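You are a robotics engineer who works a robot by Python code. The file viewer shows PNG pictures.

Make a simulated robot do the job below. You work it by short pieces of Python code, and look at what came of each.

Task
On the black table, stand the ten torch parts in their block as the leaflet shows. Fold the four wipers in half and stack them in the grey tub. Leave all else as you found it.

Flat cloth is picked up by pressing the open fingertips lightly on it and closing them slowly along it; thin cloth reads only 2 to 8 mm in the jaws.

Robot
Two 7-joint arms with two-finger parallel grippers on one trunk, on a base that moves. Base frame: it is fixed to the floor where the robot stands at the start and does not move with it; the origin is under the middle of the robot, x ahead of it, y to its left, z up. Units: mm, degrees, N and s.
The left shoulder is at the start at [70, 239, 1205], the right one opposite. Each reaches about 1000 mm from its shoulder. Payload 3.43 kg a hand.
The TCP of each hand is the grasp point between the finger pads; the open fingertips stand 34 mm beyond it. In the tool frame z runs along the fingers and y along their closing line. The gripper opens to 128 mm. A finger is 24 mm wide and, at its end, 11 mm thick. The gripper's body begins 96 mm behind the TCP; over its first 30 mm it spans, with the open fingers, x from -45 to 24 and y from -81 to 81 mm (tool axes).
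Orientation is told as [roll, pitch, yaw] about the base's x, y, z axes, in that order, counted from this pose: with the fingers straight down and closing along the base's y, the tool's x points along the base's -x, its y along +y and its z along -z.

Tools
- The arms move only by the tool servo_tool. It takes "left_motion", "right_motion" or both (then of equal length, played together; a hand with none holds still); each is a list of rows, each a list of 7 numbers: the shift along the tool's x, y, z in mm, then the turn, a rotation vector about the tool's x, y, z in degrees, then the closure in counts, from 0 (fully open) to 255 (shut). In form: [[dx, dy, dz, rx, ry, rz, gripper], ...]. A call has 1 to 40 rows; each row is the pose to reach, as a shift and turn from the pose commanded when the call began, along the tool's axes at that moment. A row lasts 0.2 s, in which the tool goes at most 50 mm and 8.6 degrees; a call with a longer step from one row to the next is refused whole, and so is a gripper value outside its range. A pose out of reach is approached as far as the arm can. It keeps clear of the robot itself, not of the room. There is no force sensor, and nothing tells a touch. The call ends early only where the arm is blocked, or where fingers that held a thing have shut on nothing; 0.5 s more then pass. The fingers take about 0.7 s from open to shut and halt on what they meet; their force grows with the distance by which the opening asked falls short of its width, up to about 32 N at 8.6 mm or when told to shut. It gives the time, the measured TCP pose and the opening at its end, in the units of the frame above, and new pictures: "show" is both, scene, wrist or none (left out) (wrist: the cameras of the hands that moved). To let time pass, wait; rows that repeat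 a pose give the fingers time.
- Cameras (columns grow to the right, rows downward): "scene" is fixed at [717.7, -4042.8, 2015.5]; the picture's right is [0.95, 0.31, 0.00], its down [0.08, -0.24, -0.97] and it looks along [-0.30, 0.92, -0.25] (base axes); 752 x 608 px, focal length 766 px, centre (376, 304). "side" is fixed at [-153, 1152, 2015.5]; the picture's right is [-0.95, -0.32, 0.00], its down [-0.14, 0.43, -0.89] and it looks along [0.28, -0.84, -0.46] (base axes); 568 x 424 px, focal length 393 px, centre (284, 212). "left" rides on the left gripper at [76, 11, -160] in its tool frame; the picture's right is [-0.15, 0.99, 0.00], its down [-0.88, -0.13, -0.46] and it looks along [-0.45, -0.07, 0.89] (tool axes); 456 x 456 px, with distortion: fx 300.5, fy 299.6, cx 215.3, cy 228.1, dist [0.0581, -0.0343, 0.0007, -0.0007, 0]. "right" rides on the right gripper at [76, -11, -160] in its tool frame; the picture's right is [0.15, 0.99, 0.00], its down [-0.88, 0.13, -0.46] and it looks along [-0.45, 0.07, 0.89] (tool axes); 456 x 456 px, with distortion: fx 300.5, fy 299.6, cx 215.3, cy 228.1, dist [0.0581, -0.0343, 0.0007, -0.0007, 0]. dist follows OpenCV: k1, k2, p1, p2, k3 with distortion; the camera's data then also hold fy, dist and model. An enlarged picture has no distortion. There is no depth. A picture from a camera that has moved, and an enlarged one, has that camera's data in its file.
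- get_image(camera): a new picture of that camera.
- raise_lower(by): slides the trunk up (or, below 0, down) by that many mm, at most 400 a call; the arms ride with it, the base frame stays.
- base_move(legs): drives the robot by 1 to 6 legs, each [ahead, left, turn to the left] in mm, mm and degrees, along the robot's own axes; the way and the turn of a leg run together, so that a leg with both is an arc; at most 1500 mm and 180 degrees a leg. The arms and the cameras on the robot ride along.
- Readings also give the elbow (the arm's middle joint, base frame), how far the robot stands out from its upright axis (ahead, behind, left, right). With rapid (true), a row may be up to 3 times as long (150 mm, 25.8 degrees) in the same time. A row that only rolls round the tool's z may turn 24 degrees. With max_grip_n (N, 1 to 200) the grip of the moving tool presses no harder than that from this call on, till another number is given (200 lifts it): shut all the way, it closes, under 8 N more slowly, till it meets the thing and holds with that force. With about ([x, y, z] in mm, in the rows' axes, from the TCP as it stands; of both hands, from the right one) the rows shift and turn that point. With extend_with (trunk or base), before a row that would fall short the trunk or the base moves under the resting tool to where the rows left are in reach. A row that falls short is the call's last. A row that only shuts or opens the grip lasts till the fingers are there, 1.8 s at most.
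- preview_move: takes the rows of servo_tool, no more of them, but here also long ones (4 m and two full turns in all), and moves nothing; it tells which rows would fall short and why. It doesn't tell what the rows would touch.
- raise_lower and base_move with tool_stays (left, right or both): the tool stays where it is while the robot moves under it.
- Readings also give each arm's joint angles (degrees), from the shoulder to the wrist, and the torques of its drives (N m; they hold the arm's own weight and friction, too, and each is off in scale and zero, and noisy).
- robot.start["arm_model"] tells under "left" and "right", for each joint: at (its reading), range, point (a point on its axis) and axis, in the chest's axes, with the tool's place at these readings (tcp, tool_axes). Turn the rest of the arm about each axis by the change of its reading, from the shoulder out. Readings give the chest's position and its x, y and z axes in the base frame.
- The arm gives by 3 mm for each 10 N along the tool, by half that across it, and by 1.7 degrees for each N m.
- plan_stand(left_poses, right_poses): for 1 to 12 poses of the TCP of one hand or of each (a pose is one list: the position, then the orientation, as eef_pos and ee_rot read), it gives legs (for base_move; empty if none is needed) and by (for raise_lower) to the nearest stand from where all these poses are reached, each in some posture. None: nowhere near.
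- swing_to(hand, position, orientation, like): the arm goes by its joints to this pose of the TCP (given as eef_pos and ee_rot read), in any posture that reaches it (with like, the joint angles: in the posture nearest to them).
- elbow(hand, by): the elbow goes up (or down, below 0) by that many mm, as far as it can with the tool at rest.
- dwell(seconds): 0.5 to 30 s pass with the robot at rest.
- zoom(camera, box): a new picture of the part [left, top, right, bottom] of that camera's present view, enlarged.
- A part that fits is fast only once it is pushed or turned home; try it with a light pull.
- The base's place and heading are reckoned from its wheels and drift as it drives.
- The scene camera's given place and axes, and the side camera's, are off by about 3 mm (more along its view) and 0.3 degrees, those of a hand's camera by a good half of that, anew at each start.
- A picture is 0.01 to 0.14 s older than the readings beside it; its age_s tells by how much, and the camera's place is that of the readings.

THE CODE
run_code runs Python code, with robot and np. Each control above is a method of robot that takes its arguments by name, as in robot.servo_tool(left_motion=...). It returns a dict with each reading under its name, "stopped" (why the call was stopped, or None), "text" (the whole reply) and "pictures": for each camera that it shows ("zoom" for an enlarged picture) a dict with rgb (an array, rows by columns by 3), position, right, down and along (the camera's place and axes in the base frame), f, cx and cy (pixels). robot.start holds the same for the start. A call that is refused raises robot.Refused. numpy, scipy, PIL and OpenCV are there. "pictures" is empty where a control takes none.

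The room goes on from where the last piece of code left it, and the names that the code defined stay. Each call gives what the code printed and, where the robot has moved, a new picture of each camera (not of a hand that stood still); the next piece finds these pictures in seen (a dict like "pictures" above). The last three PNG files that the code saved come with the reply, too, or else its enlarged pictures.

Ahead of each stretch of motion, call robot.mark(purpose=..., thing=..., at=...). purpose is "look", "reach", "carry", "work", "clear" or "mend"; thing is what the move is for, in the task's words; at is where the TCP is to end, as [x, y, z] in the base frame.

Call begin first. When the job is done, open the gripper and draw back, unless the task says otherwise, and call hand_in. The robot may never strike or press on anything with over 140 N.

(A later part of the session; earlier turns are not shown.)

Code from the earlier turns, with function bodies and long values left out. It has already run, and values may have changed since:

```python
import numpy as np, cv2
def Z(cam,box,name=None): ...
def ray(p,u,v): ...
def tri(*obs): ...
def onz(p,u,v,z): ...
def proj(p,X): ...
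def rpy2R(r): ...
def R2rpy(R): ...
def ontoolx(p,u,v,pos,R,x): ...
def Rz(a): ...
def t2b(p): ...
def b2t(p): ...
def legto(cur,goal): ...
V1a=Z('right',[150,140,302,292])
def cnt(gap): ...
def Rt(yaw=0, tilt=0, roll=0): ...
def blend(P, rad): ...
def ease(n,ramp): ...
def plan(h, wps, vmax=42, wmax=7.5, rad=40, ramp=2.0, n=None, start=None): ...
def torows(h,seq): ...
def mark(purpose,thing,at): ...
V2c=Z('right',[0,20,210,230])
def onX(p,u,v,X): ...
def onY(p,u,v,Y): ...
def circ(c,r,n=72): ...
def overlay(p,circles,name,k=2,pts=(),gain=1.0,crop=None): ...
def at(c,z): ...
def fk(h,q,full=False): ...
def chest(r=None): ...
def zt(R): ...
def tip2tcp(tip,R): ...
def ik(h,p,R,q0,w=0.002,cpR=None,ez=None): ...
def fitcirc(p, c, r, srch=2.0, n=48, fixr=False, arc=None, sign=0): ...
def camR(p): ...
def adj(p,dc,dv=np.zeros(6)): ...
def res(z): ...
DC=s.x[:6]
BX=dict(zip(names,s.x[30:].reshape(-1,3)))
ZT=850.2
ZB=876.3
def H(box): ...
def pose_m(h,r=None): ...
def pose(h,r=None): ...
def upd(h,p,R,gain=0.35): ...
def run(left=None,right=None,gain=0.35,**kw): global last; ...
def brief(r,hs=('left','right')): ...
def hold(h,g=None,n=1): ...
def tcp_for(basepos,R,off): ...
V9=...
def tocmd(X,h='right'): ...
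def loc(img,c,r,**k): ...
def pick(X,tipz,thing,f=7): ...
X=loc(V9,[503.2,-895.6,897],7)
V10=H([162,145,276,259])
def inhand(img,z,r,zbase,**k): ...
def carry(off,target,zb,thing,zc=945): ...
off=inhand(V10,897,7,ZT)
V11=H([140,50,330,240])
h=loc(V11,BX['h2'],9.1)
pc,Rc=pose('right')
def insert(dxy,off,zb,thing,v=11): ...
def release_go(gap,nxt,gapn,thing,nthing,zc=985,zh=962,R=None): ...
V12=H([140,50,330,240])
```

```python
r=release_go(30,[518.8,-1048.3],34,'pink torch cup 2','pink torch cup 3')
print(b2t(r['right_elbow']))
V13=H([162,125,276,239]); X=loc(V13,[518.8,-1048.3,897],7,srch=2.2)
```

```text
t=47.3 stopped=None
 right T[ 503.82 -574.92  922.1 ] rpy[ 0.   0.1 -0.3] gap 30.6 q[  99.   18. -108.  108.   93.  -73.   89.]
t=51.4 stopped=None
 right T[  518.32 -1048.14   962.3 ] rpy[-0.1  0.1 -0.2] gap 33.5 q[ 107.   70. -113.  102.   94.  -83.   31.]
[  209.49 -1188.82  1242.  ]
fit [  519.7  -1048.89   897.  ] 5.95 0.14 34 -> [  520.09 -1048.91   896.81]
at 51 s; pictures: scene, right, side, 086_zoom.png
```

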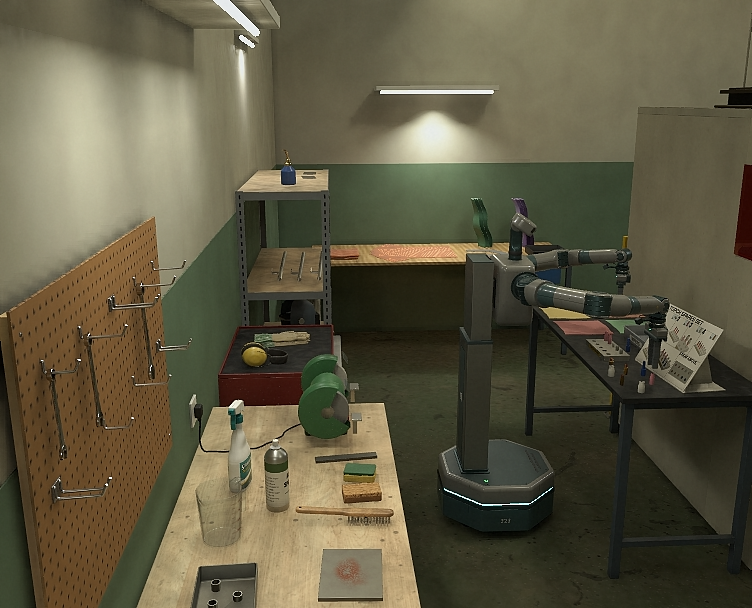

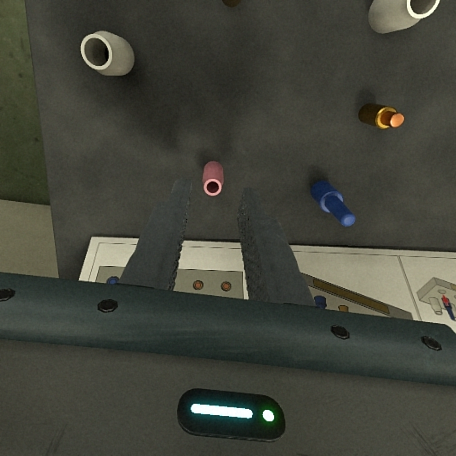

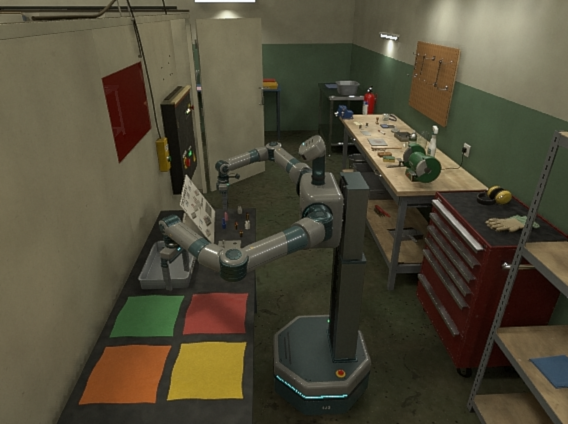

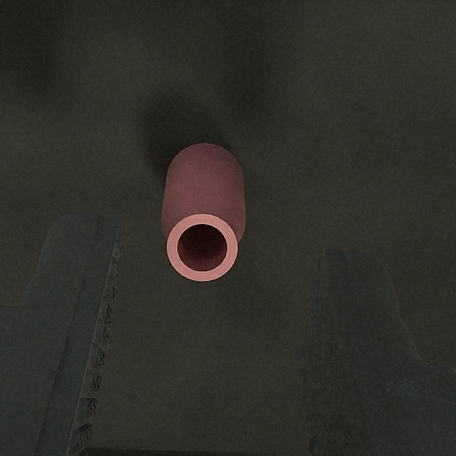

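```python
X=loc(V13,b2t(onz(V13,202,247.5,897)),7,srch=1.0,sign=-1)
Vw=H([60,10,150,100]); Vf=adj(seen['right'],DC)
wB=loc(Vw,b2t(onz(Vf,96.5,49,895)),10.8,srch=1.5,sign=-1)
wA=b2t(onz(adj(V1a,DC),359.5,120,895)); print('whiteA',wA)
r=pick(X,ZT+12,'pink torch cup 3')
V14=H([162,145,276,259]); off=inhand(V14,897,7,ZT,srch=1.0,sign=-1)
if 16<r['right_finger_gap']<19:
    r=carry(off,BX['p3']-[0.6,0,0],908.5,'pink torch cup 3')
    V15=H([120,50,310,240]); A15=Z('scene',[590,318,630,352])
    h=loc(V15,BX['h3'],9.1,fixr=True); pp=loc(V15,BX['p4'],4.9)
    pc,Rc=pose('right'); print('cup',b2t(pc+Rc@off),'peg',h+BX['p3']-BX['h3'],pp+BX['p3']-BX['p4'])
```

```text
fit [  519.68 -1050.07   897.  ] 6.99 0.02 48 -> [  520.07 -1050.09   896.8 ]
fit [  440.29 -1137.14   895.  ] 9.95 0.0 48 -> [  440.88 -1137.34   894.62]
whiteA [ 383.51 -939.26  895.  ]
t=52.7 stopped=None
 right T[  520.34 -1049.28   896.4 ] rpy[-0.1  0.1 -0.2] gap 33.5 q[ 100.   69. -114.  101.   90.  -75.   31.]
t=54.3 stopped=None
 right T[  519.82 -1049.5    896.5 ] rpy[-0.1 -0.1 -0.2] gap 17.3 q[ 100.   70. -113.  101.   90.  -75.   31.]
in hand [ 0.71 -0.04 46.09] 6.99 0.03 44
t=58.4 stopped=None
 right T[ 504.31 -624.87  955.1 ] rpy[0.  0.  0.2] gap 17.3 q[ 102.   25. -107.  112.   96.  -75.   85.]
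fit [ 445.32 -624.7   876.3 ] 9.1 0.05 43 -> [ 445.62 -624.23  875.97]
fit [ 505.53 -674.23  898.42] 4.95 0.04 48 -> [ 505.72 -673.9   898.09]
cup [ 503.91 -624.58  908.68] peg [ 505.52 -623.86  898.09] [ 505.37 -623.92  898.09]
at 58 s; pictures: scene, right, side, 091_zoom.png, 094_zoom.png, 095_zoom.png
```

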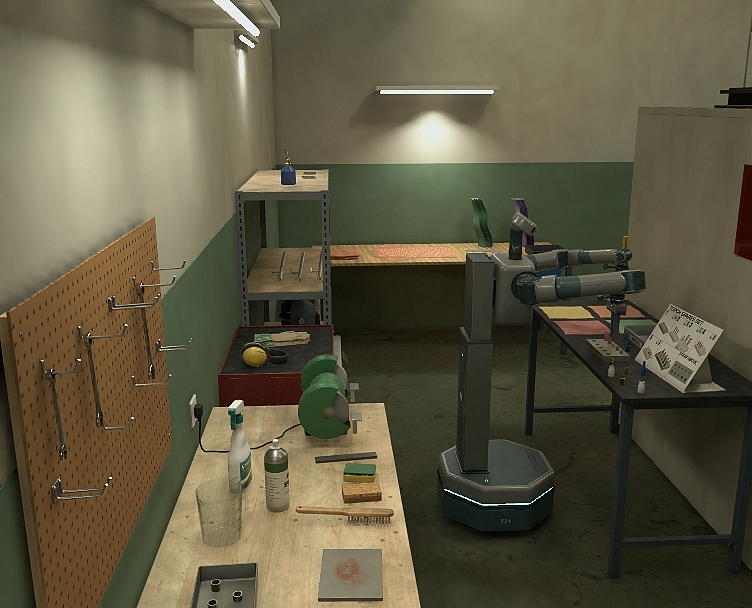

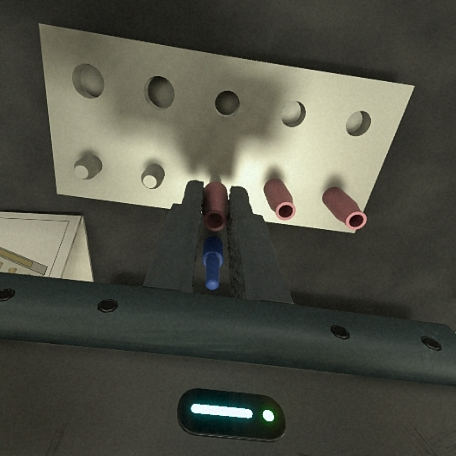

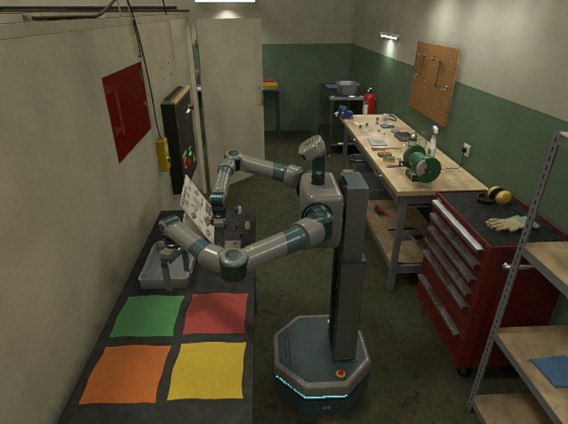

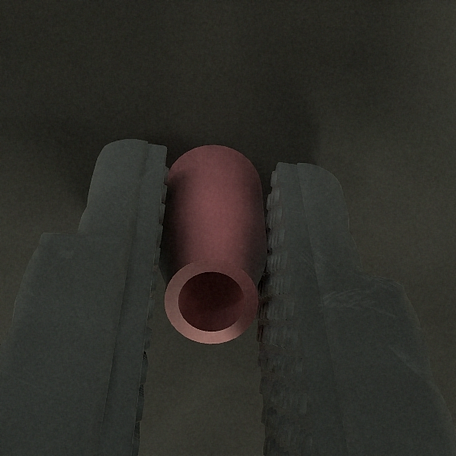

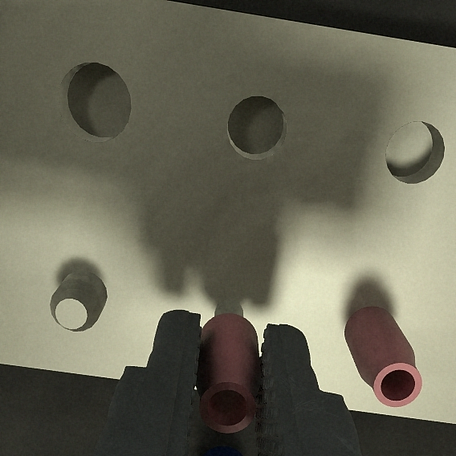

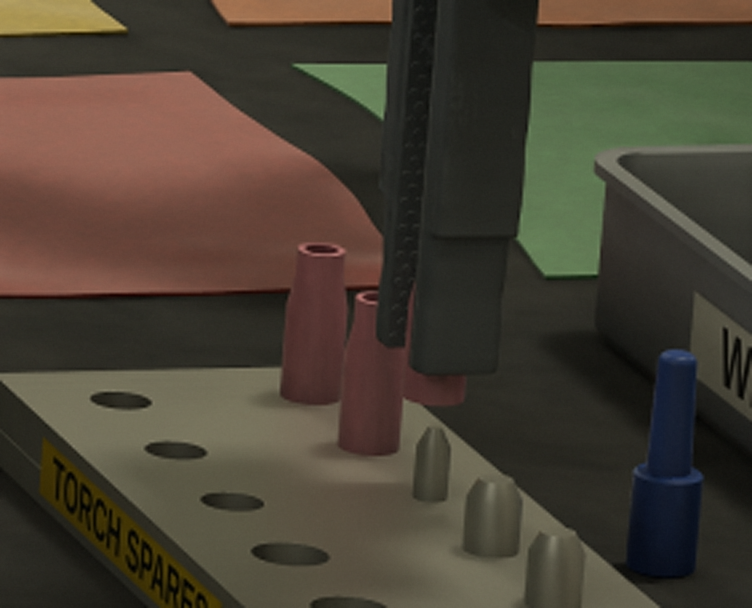

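```python
r=insert([1.1,0.6],off,ZB+0.2,'pink torch cup 3')
V16=H([162,145,276,259]); A16=Z('scene',[590,318,630,352])
o2_=inhand(V16,ZB+47,7,ZB,srch=1.0,sign=-1)
if np.abs(o2_[:2]-off[:2]).max()<1.0:
    r=release_go(30,wA,44,'pink torch cup 3','white torch cup 1')
    print(b2t(r['right_elbow']))
    V17=H([162,125,276,239]); X=loc(V17,wA,10,srch=1.6,sign=-1)
```

```text
t=59.7 stopped=None
 right T[ 505.39 -623.79  923.5 ] rpy[0.  0.  0.2] gap 17.3 q[  99.   24. -108.  111.   92.  -74.   85.]
in hand [ 0.21  0.02 46.47] 7.16 0.09 46
t=60.3 stopped=None
 right T[ 505.46 -624.15  922.4 ] rpy[-0.1  0.1  0.2] gap 30.2 q[  99.   24. -108.  111.   92.  -74.   85.]
t=63.8 stopped=None
 right T[ 382.65 -939.27  961.8 ] rpy[-0.2 -0.1 -0.3] gap 44.3 q[ 109.   76. -112.  135.   90.  -84.   58.]
[  171.24 -1203.67  1234.  ]
fit [ 383.66 -939.22  895.  ] 9.97 0.03 48 -> [ 384.14 -939.06  895.13]
at 64 s; pictures: scene, right, side, 098_zoom.png, 099_zoom.png, 103_zoom.png
```

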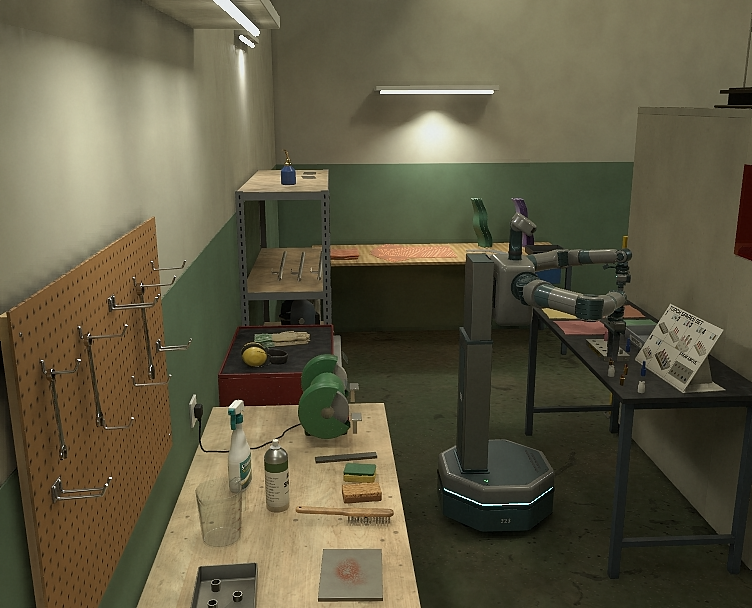

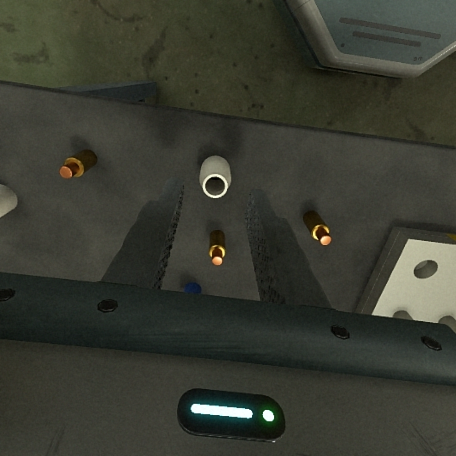

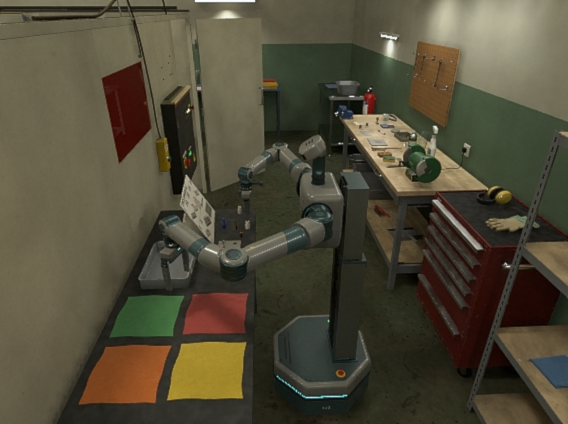

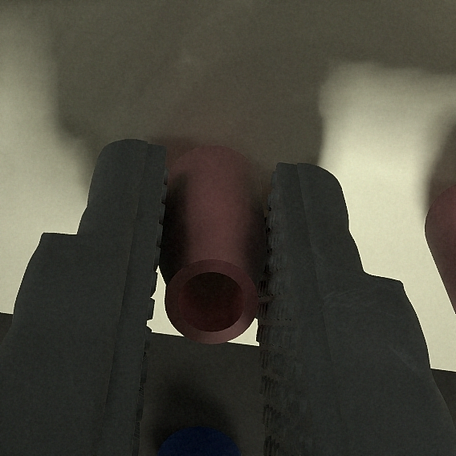

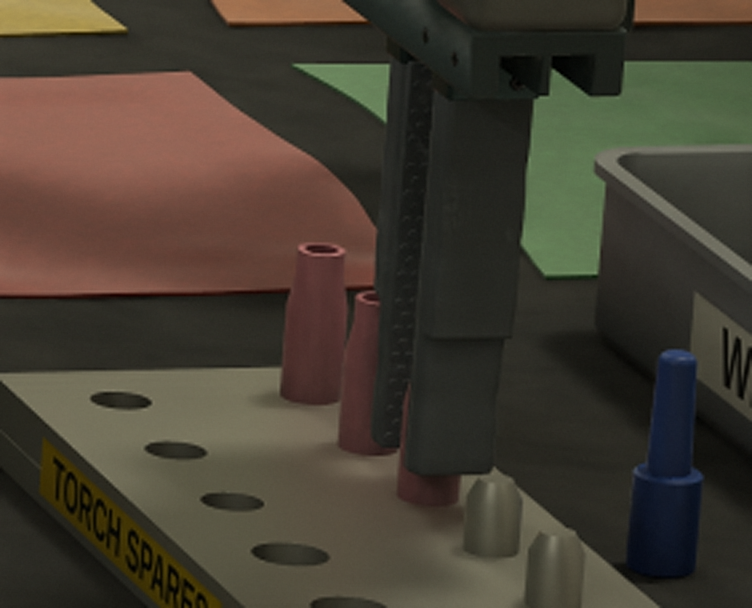

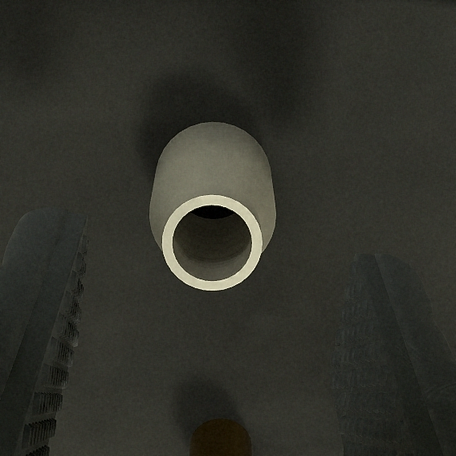

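```python
Vf17=adj(seen['right'],DC)
r=pick(X,ZT+9,'white torch cup 1')
V18=H([162,145,276,259]); off=inhand(V18,895,10,ZT,srch=1.2,sign=-1)
if 24<r['right_finger_gap']<31:
    r=carry(off,BX['p4'],908.5,'white torch cup 1')
    V19=H([120,50,310,240]); A19=Z('scene',[595,325,635,359])
    h=loc(V19,BX['h4'],11.05,fixr=True); pp=loc(V19,BX['p5'],4.9)
    pc,Rc=pose('right'); print('cup',b2t(pc+Rc@off),'peg',h+BX['p4']-BX['h4'],pp+BX['p4']-BX['p5'])
```

```text
t=65.1 stopped=None
 right T[ 383.69 -938.29  892.7 ] rpy[-0.2 -0.  -0.3] gap 44.3 q[ 100.   74. -116.  133.   80.  -76.   60.]
t=66.9 stopped=None
 right T[ 383.52 -938.44  892.7 ] rpy[0.  0.2 0.1] gap 26.3 q[ 100.   74. -116.  133.   80.  -76.   59.]
in hand [ 0.15 -0.06 42.82] 9.93 0.03 48
t=70.2 stopped=None
 right T[ 504.74 -673.62  951.6 ] rpy[0. 0. 0.] gap 26.3 q[ 101.   32. -107.  115.   93.  -76.   82.]
fit [ 445.63 -674.73  876.3 ] 11.05 0.04 41 -> [ 445.92 -675.19  876.12]
fit [ 505.83 -724.22  898.41] 4.94 0.03 48 -> [ 506.11 -724.68  898.23]
cup [ 504.87 -674.13  908.6 ] peg [ 505.85 -674.84  898.23] [ 505.77 -674.68  898.23]
at 70 s; pictures: scene, right, side, 107_zoom.png, 110_zoom.png, 111_zoom.png
```

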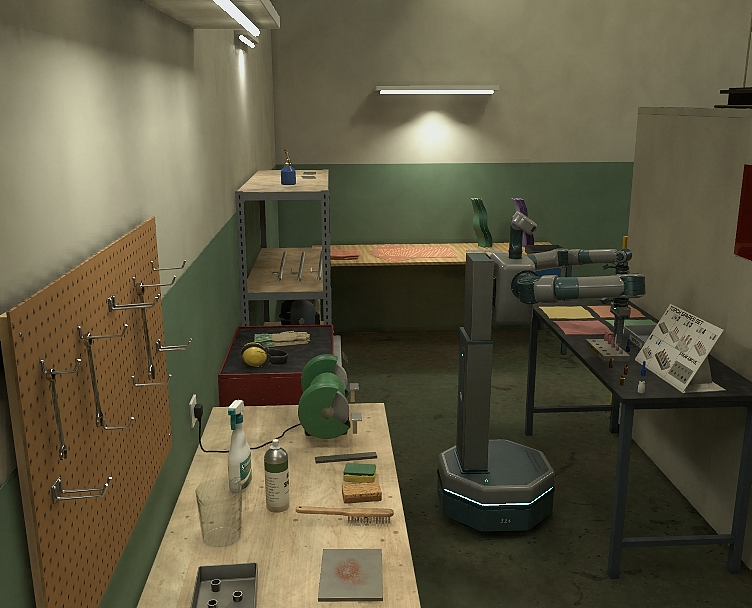

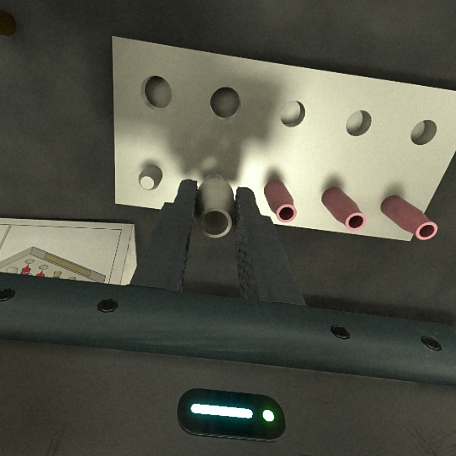

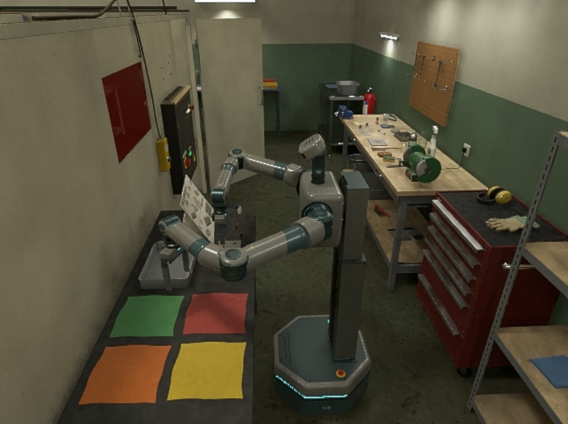

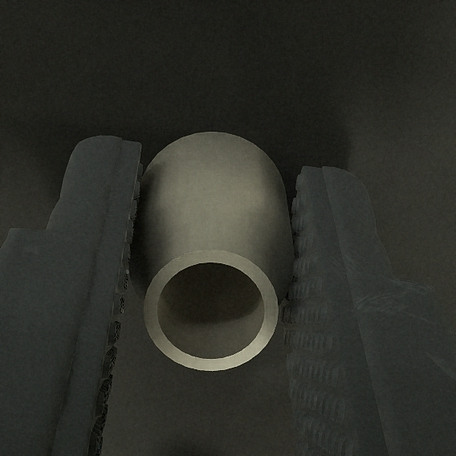

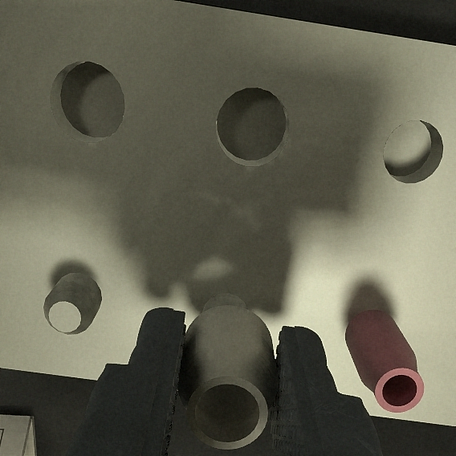

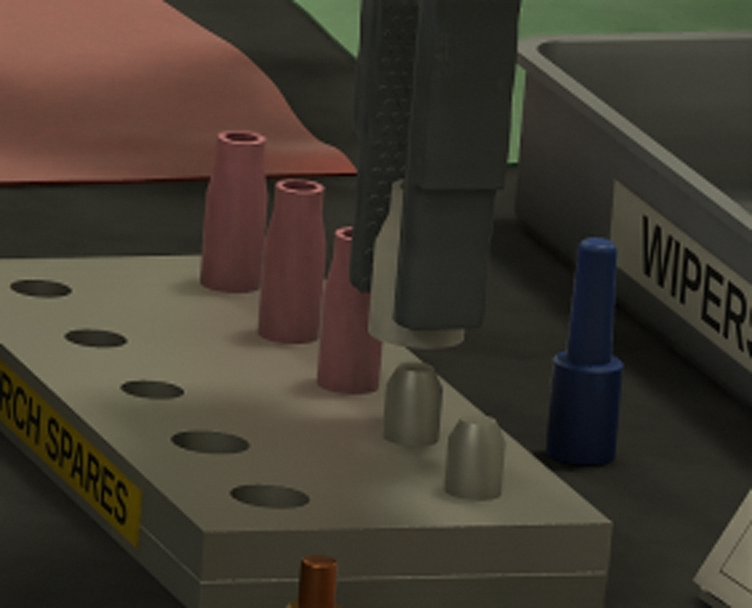

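```python
r=insert([0.5,-0.6],off,ZB+0.2,'white torch cup 1')
V20=H([162,145,276,259]); A20=Z('scene',[595,325,635,359])
o2_=inhand(V20,ZB+44.8,10,ZB,srch=1.0,sign=-1)
p=b2t(pose('right')[0])
sq=plan('right',[(at(p,995),Rt(),None),(at(wB,985),Rt(),None),(at(wB,893),Rt(),None),(at(wB,985),Rt(),None),([505,-724,985],Rt(),None),([445,-524,950],Rt(),None)],rad=20,vmax=48)
pv=robot.preview_move(right_motion=torows('right',sq))['text']; print(len(sq),pv)
if np.abs(o2_[:2]-off[:2]).max()<1.0 and 'every row' in pv:
    r=release_go(37,wB,44,'white torch cup 1','white torch cup 2')
    print(b2t(r['right_elbow']))
    V21=H([162,125,276,239]); X=loc(V21,at(wB,895),10,srch=1.6,sign=-1)
```

```text
t=71.5 stopped=None
 right T[ 505.61 -675.47  920.1 ] rpy[0. 0. 0.] gap 26.3 q[  98.   31. -108.  114.   90.  -74.   82.]
in hand [-0.45  0.06 43.18] 10.03 0.04 47
29 every row is in reach
t=71.9 stopped=None
 right T[ 505.67 -675.06  919.4 ] rpy[0. 0. 0.] gap 37.1 q[  98.   31. -108.  114.   90.  -74.   82.]
t=76.0 stopped=None
 right T[  441.13 -1136.93   961.3 ] rpy[-0.1 -0.1  0.1] gap 43.2 q[ 105.   85. -107.  105.   90.  -87.   20.]
[  108.85 -1219.64  1215.  ]
fit [  439.85 -1137.51   895.  ] 9.97 0.03 48 -> [  439.62 -1137.69   895.46]
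at 76 s; pictures: scene, right, side, 114_zoom.png, 115_zoom.png, 120_zoom.png
```

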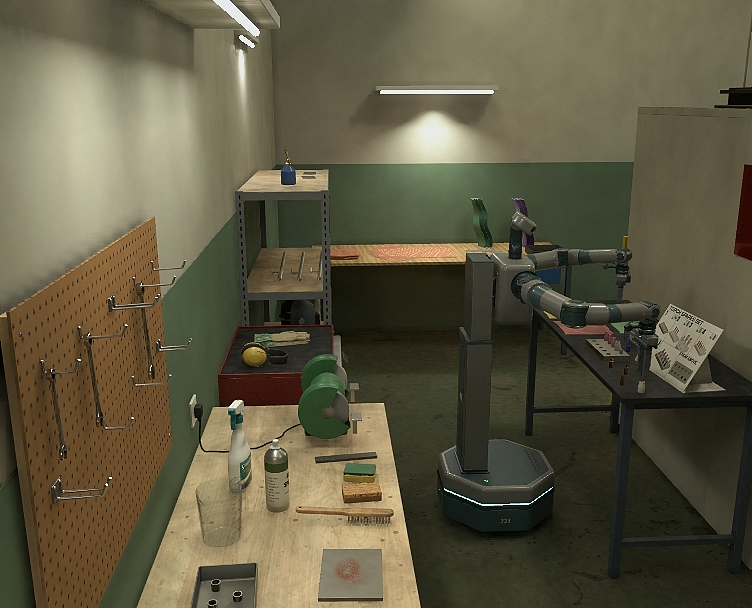

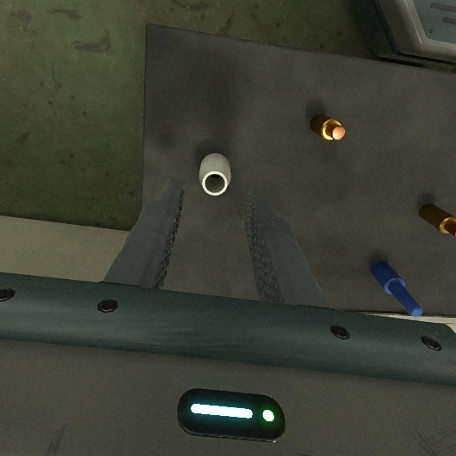

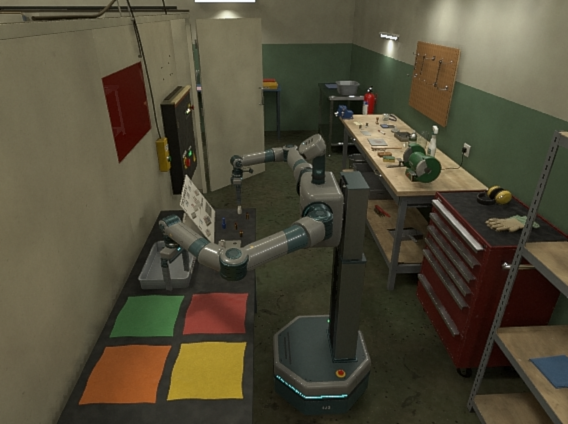

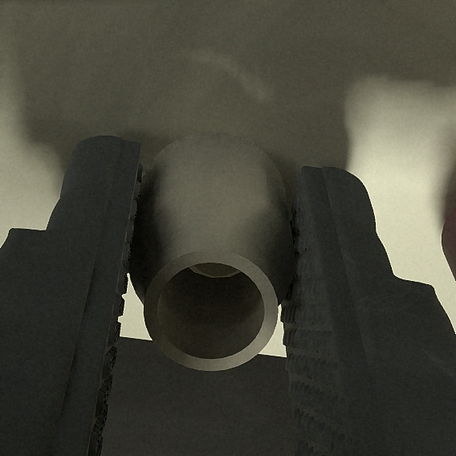

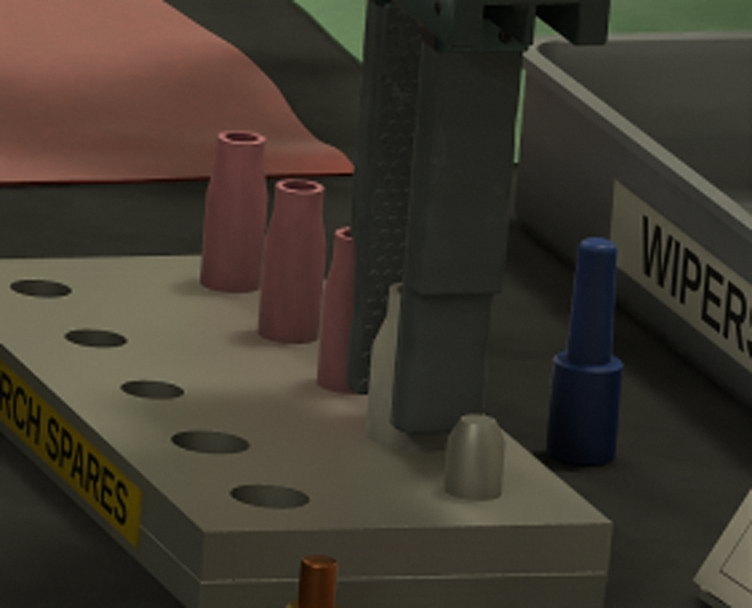

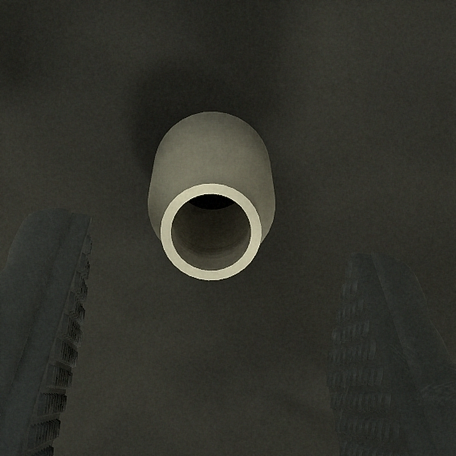

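```python
Vf21=adj(seen['right'],DC)
r=pick(X,ZT+9,'white torch cup 2')
V22=H([162,145,276,259]); off=inhand(V22,895,10,ZT,srch=1.2,sign=-1)
if 24<r['right_finger_gap']<31:
    r=carry(off,BX['p5']+[0.3,0,0],908.5,'white torch cup 2')
    V23=H([140,50,330,240]); A23=Z('scene',[595,325,635,359])
    h=loc(V23,BX['h5'],11.05,fixr=True); h4_=loc(V23,BX['h4'],11.05,fixr=True)
    pc,Rc=pose('right'); print('cup',b2t(pc+Rc@off),'peg',h+BX['p5']-BX['h5'],h4_+BX['p5']-BX['h4'])
```

```text
t=77.3 stopped=None
 right T[  439.79 -1137.58   892.5 ] rpy[0.  0.  0.1] gap 43.2 q[  98.   84. -111.  104.   87.  -77.   20.]
t=78.9 stopped=None
 right T[  439.68 -1137.86   892.8 ] rpy[0.1 0.1 0.1] gap 26.6 q[  98.   84. -111.  104.   88.  -77.   20.]
in hand [ 0.17  0.01 42.81] 9.93 0.03 48
t=83.0 stopped=None
 right T[ 505.85 -724.68  952.6 ] rpy[0.1 0.1 0.1] gap 26.6 q[ 101.   38. -107.  116.   93.  -77.   76.]
fit [ 445.88 -724.62  876.3 ] 11.05 0.06 44 -> [ 445.97 -724.44  875.39]
fit [ 445.57 -674.7   876.3 ] 11.05 0.04 48 -> [ 445.71 -674.52  875.33]
cup [ 505.65 -724.45  908.95] peg [ 505.91 -724.08  897.5 ] [ 505.99 -724.16  897.45]
at 83 s; pictures: scene, right, side, 124_zoom.png, 127_zoom.png, 128_zoom.png
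```

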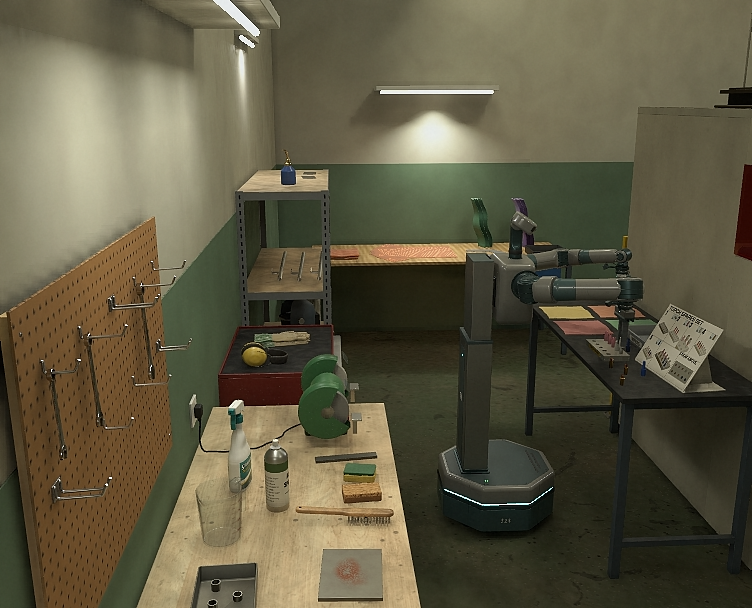

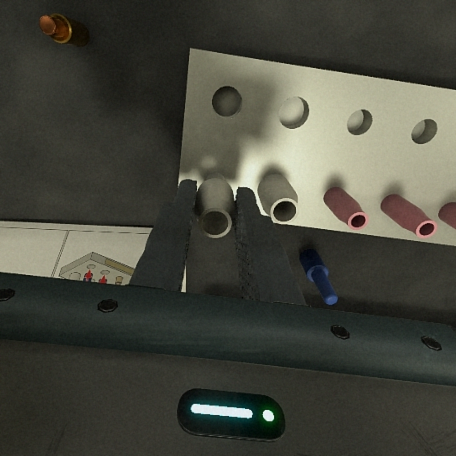

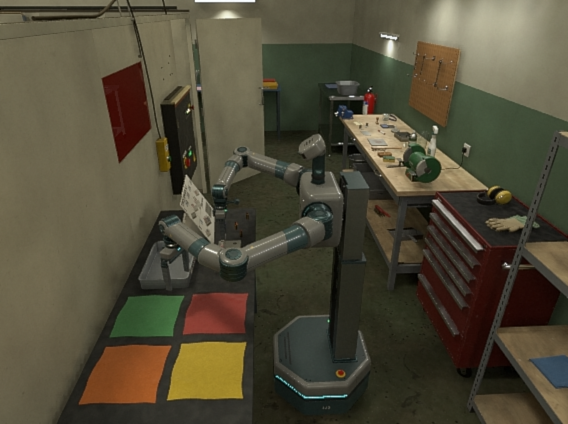

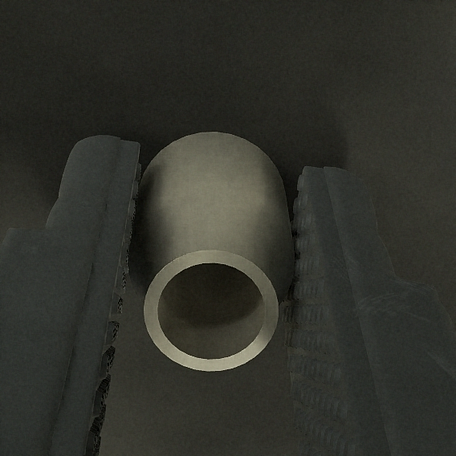

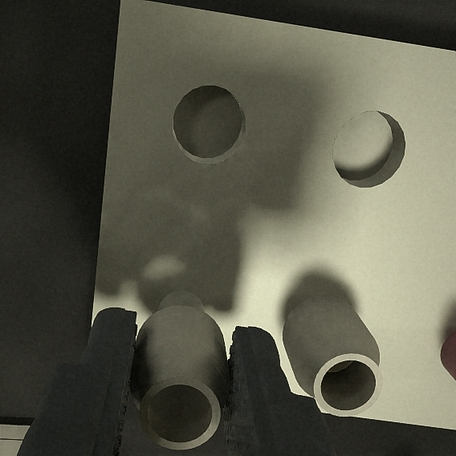

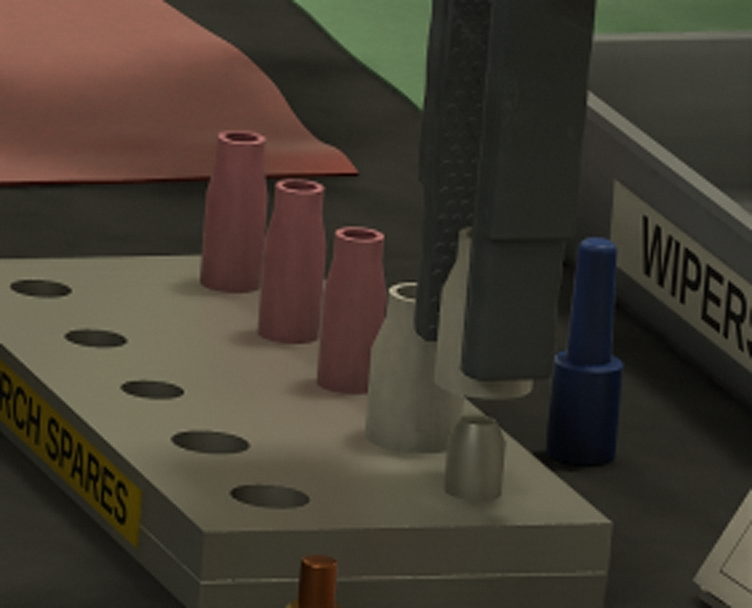

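```python
r=insert([-0.9,0.3],off,ZB+0.0,'white torch cup 2')
V24=H([162,145,276,259]); A24=Z('scene',[595,325,635,359])
o2_=inhand(V24,ZB+44.8,10,ZB,srch=1.0,sign=-1)
bA=np.array([418.7,-837.7,895])
if np.abs(o2_[:2]-off[:2]).max()<1.0:
    r=release_go(36,bA,32,'white torch cup 2','brass torch part 1')
    V25=H([175,135,260,220])
```

```text
t=84.4 stopped=None
 right T[ 505.07 -724.48  919.7 ] rpy[0.1 0.1 0.1] gap 26.6 q[  98.   38. -109.  116.   90.  -74.   77.]
in hand [-0.32  0.11 42.93] 10.02 0.05 44
t=84.9 stopped=None
 right T[ 505.18 -724.2   918.7 ] rpy[0.1 0.2 0.1] gap 35.6 q[  98.   38. -109.  116.   90.  -74.   77.]
t=86.9 stopped=None
 right T[ 418.08 -838.31  961.6 ] rpy[ 0.2 -0.1  0.1] gap 32.8 q[ 104.   59. -109.  133.   90.  -80.   73.]
at 87 s; pictures: scene, right, side, 131_zoom.png, 132_zoom.png, 136_zoom.png
```

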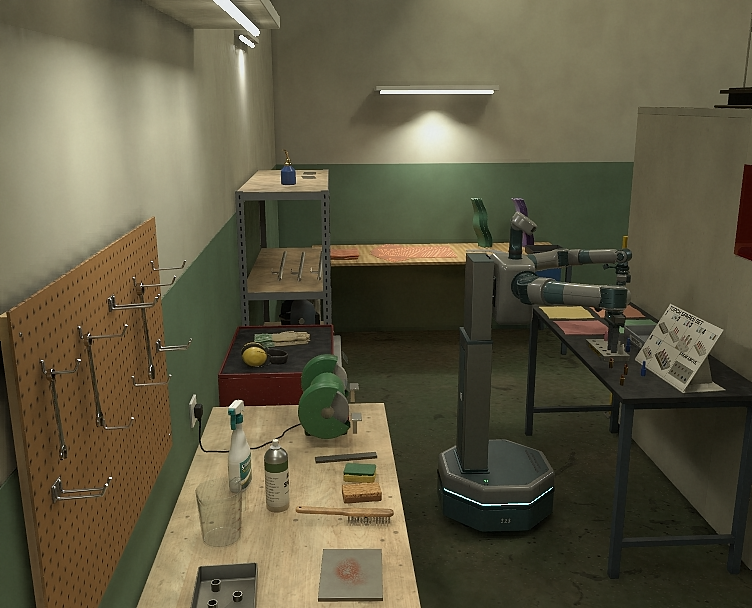

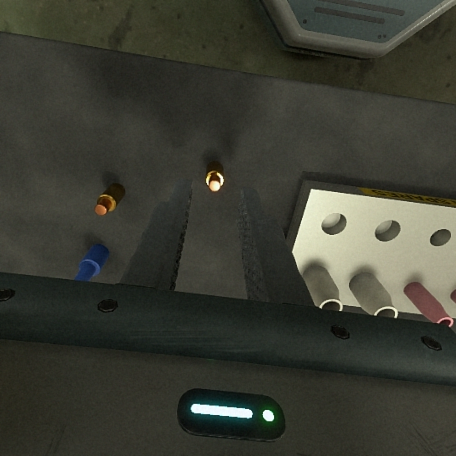

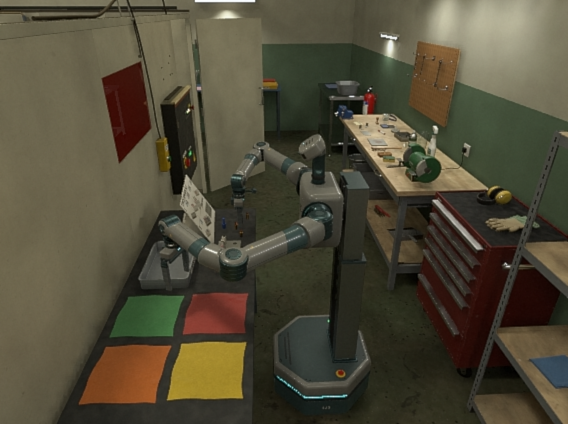

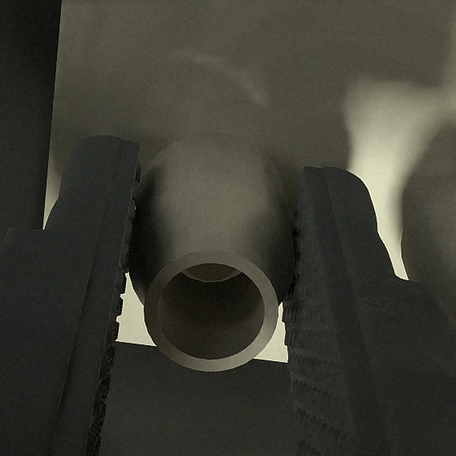

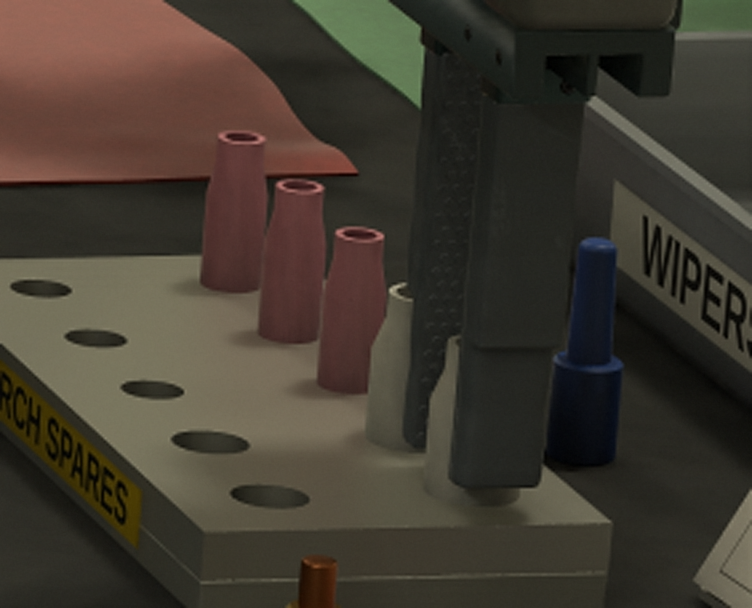

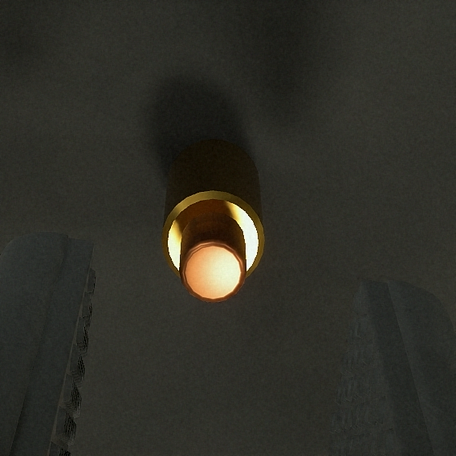

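```python
X=tocmd(b2t(onz(V25,213.5,271.5,895.3))); print(X, onX(V25,213,139,b2t(onz(V25,213.5,271.5,895.3))[0]-7.5))
r=pick(X,ZT+18.5,'brass torch part 1')
V26=H([175,160,260,245])
off=np.array([0,0,pose('right')[0][2]-ZT])
if 14<r['right_finger_gap']<17:
    r=carry(off,BX['h1'],ZB+5,'brass torch part 1',zc=925)
    V27=H([175,150,260,235]); V27b=H([60,100,240,280]); A27=Z('scene',[587,329,617,353])
```

```text
[ 418.91 -838.04  895.56] [ 411.08 -839.52  848.28]
t=88.4 stopped=None
 right T[ 418.71 -838.35  902.6 ] rpy[ 0.1  0.  -0. ] gap 32.8 q[  98.   58. -113.  132.   82.  -75.   74.]
t=90.0 stopped=None
 right T[ 418.71 -838.89  902.9 ] rpy[ 0.2  0.  -0. ] gap 15.1 q[  98.   58. -113.  132.   82.  -75.   74.]
t=93.5 stopped=None
 right T[ 444.7  -524.56  933.1 ] rpy[-0.3 -0.1  0. ] gap 15.1 q[  98.   12. -105.  113.   92.  -75.  100.]
at 93 s; pictures: scene, right, side, 143_zoom.png, 144_zoom.png, 145_zoom.png
```

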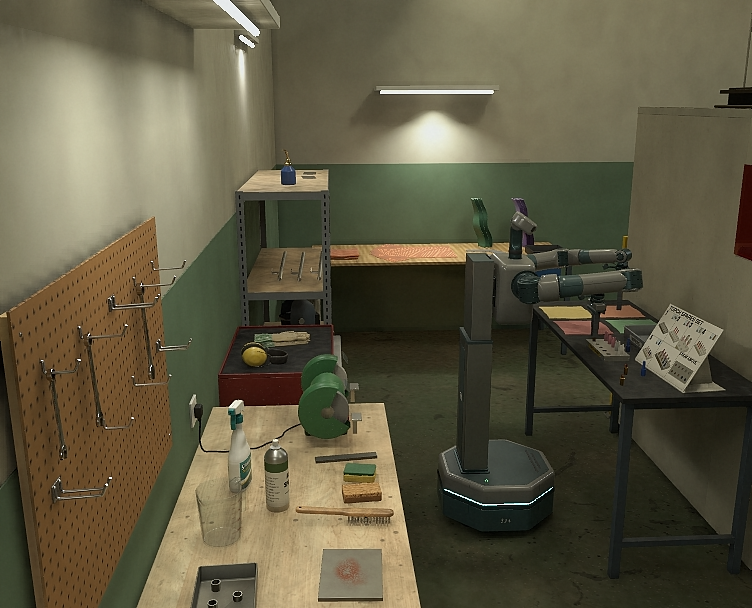

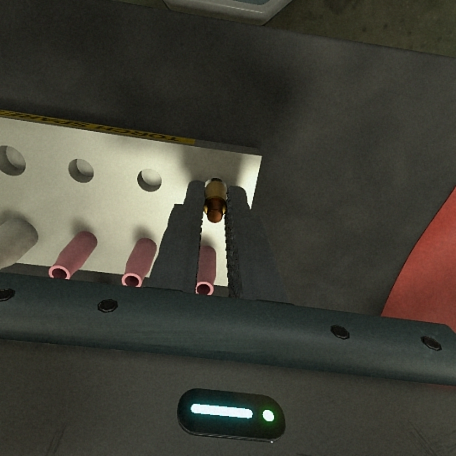

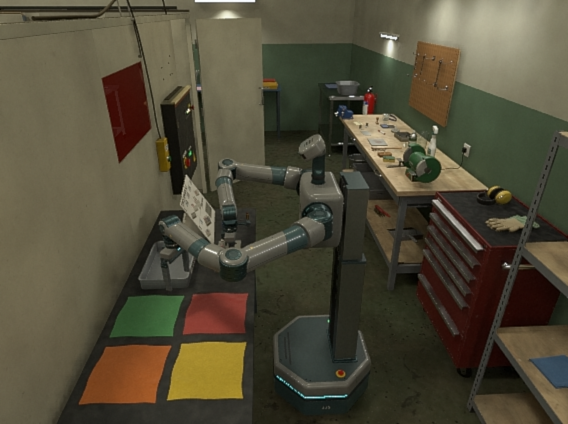

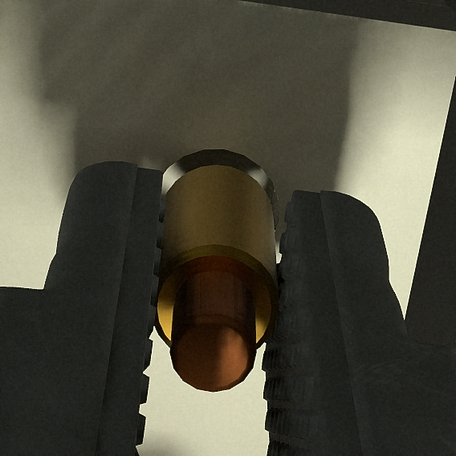

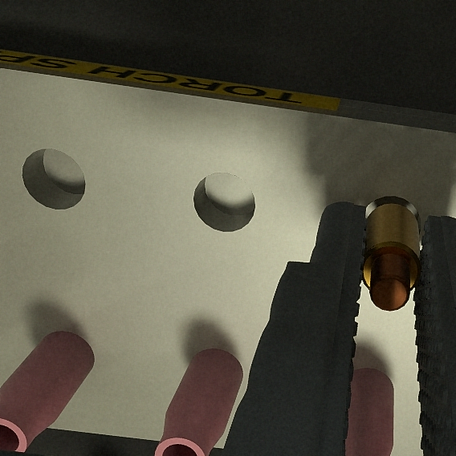

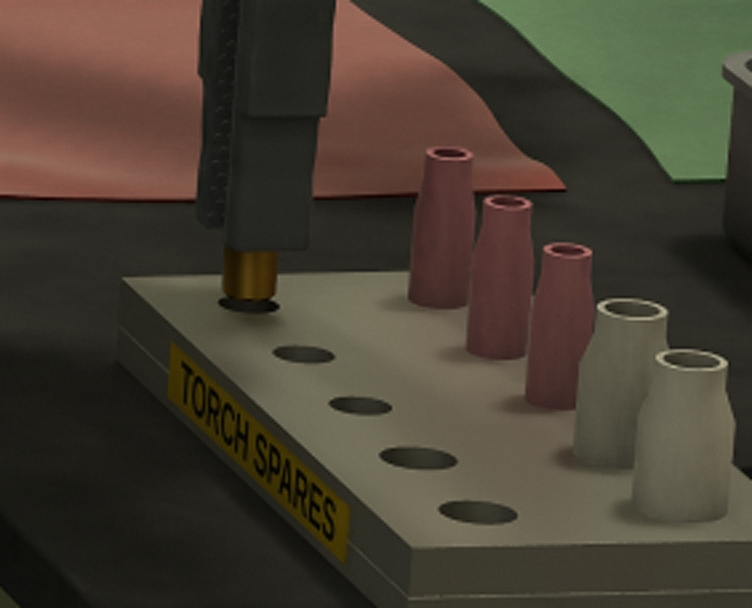

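```python
pc,Rc=pose('right'); cur=b2t(pc+Rc@off)
h=loc(V27,BX['h1'],9.08,fixr=True,arc=(125,235),srch=1.0)
b=loc(V27,at(BX['h1'],880.5),7.9,fixr=True,arc=(120,240),srch=0.9)
h2_=loc(V27b,BX['h2'],9.08,fixr=True); print(cur,h,b,h2_+BX['h1']-BX['h2'])
d=np.array([0.0,(h-b)[1]]); print(d)
if abs(d[1])<1:
    r=insert(d,off,cur[2]-20,'brass torch part 1',v=8)
    V28=H([175,150,260,235]); A28=Z('scene',[587,329,617,353])
```

```text
fit [ 444.76 -524.74  876.3 ] 9.08 0.03 47 -> [ 444.3  -524.63  876.77]
fit [ 444.49 -524.53  880.5 ] 7.9 0.03 48 -> [ 444.04 -524.44  880.97]
fit [ 445.16 -574.63  876.3 ] 9.08 0.05 47 -> [ 444.7  -574.52  876.6 ]
[ 444.33 -524.75  881.05] [ 444.3  -524.63  876.77] [ 444.04 -524.44  880.97] [ 444.38 -524.48  876.6 ]
[ 0.  -0.2]
t=94.5 stopped=None
 right T[ 444.7 -525.1  914.9] rpy[-0.3 -0.1  0. ] gap 15.1 q[  96.   11. -106.  113.   90.  -74.  101.]
at 95 s; pictures: scene, right, side, 148_zoom.png, 149_zoom.png
```

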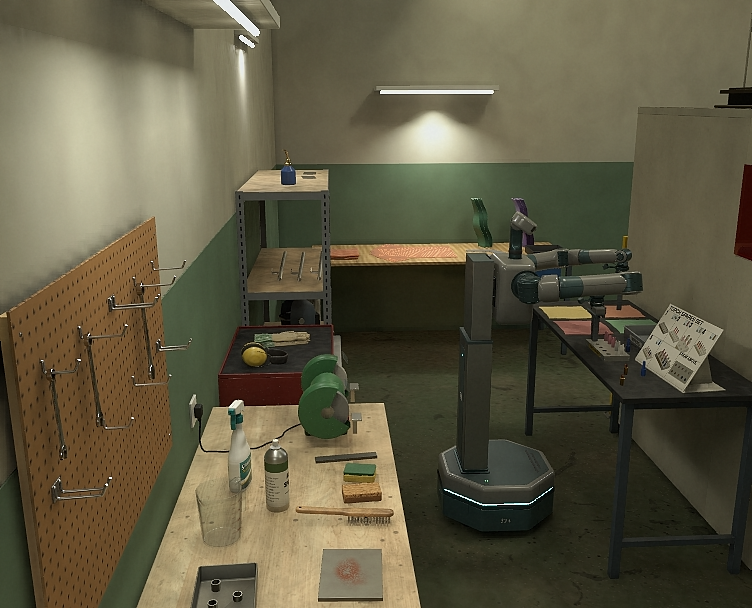

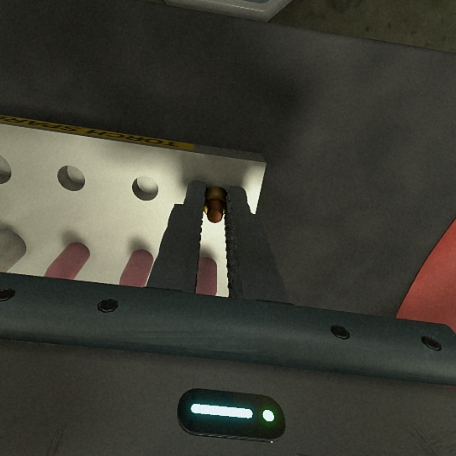

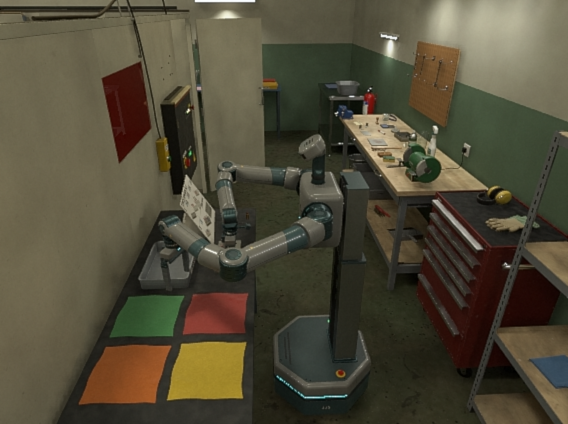

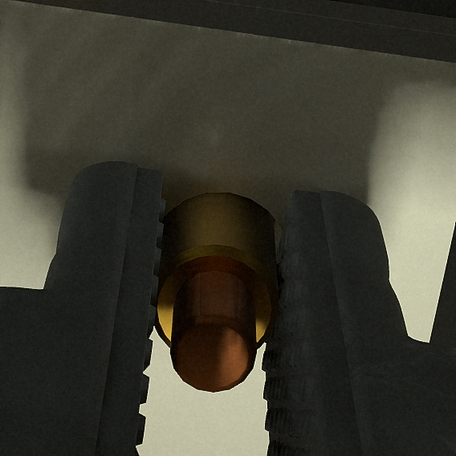

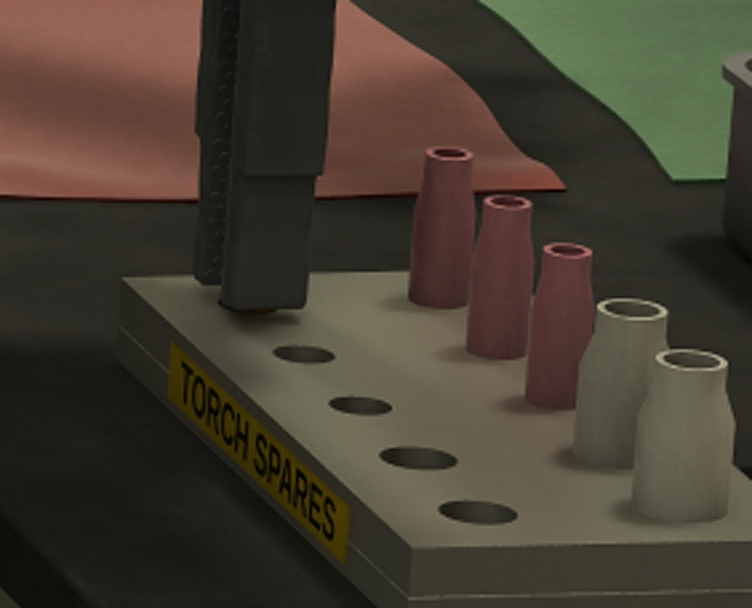

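```python
bB=b2t(onz(adj(V2c,DC),108.5,128.5,895.3)); bC=b2t(onz(adj(V1a,DC),70.5,93.5,895.3)); print(bB,bC, b2t(onz(Vf21,338,132.5,895.3)))
r=release_go(28,bB,32,'brass torch part 1','brass torch part 2',zc=975)
V29=H([175,135,260,220]); A29=Z('scene',[587,329,617,353])
```

```text
[ 453.15 -927.72  895.3 ] [  389.41 -1054.63   895.3 ] [  388.68 -1055.05   895.3 ]
t=95.2 stopped=None
 right T[ 444.59 -525.38  912.8 ] rpy[ 0.1  0.  -0. ] gap 28.1 q[  96.   12. -106.  113.   90.  -74.  101.]
t=99.1 stopped=None
 right T[ 452.45 -927.67  960.9 ] rpy[-0.2 -0.1 -0. ] gap 31.3 q[ 104.   68. -109.  124.   91.  -82.   55.]
at 99 s; pictures: scene, right, side, 154_zoom.png, 155_zoom.png
```

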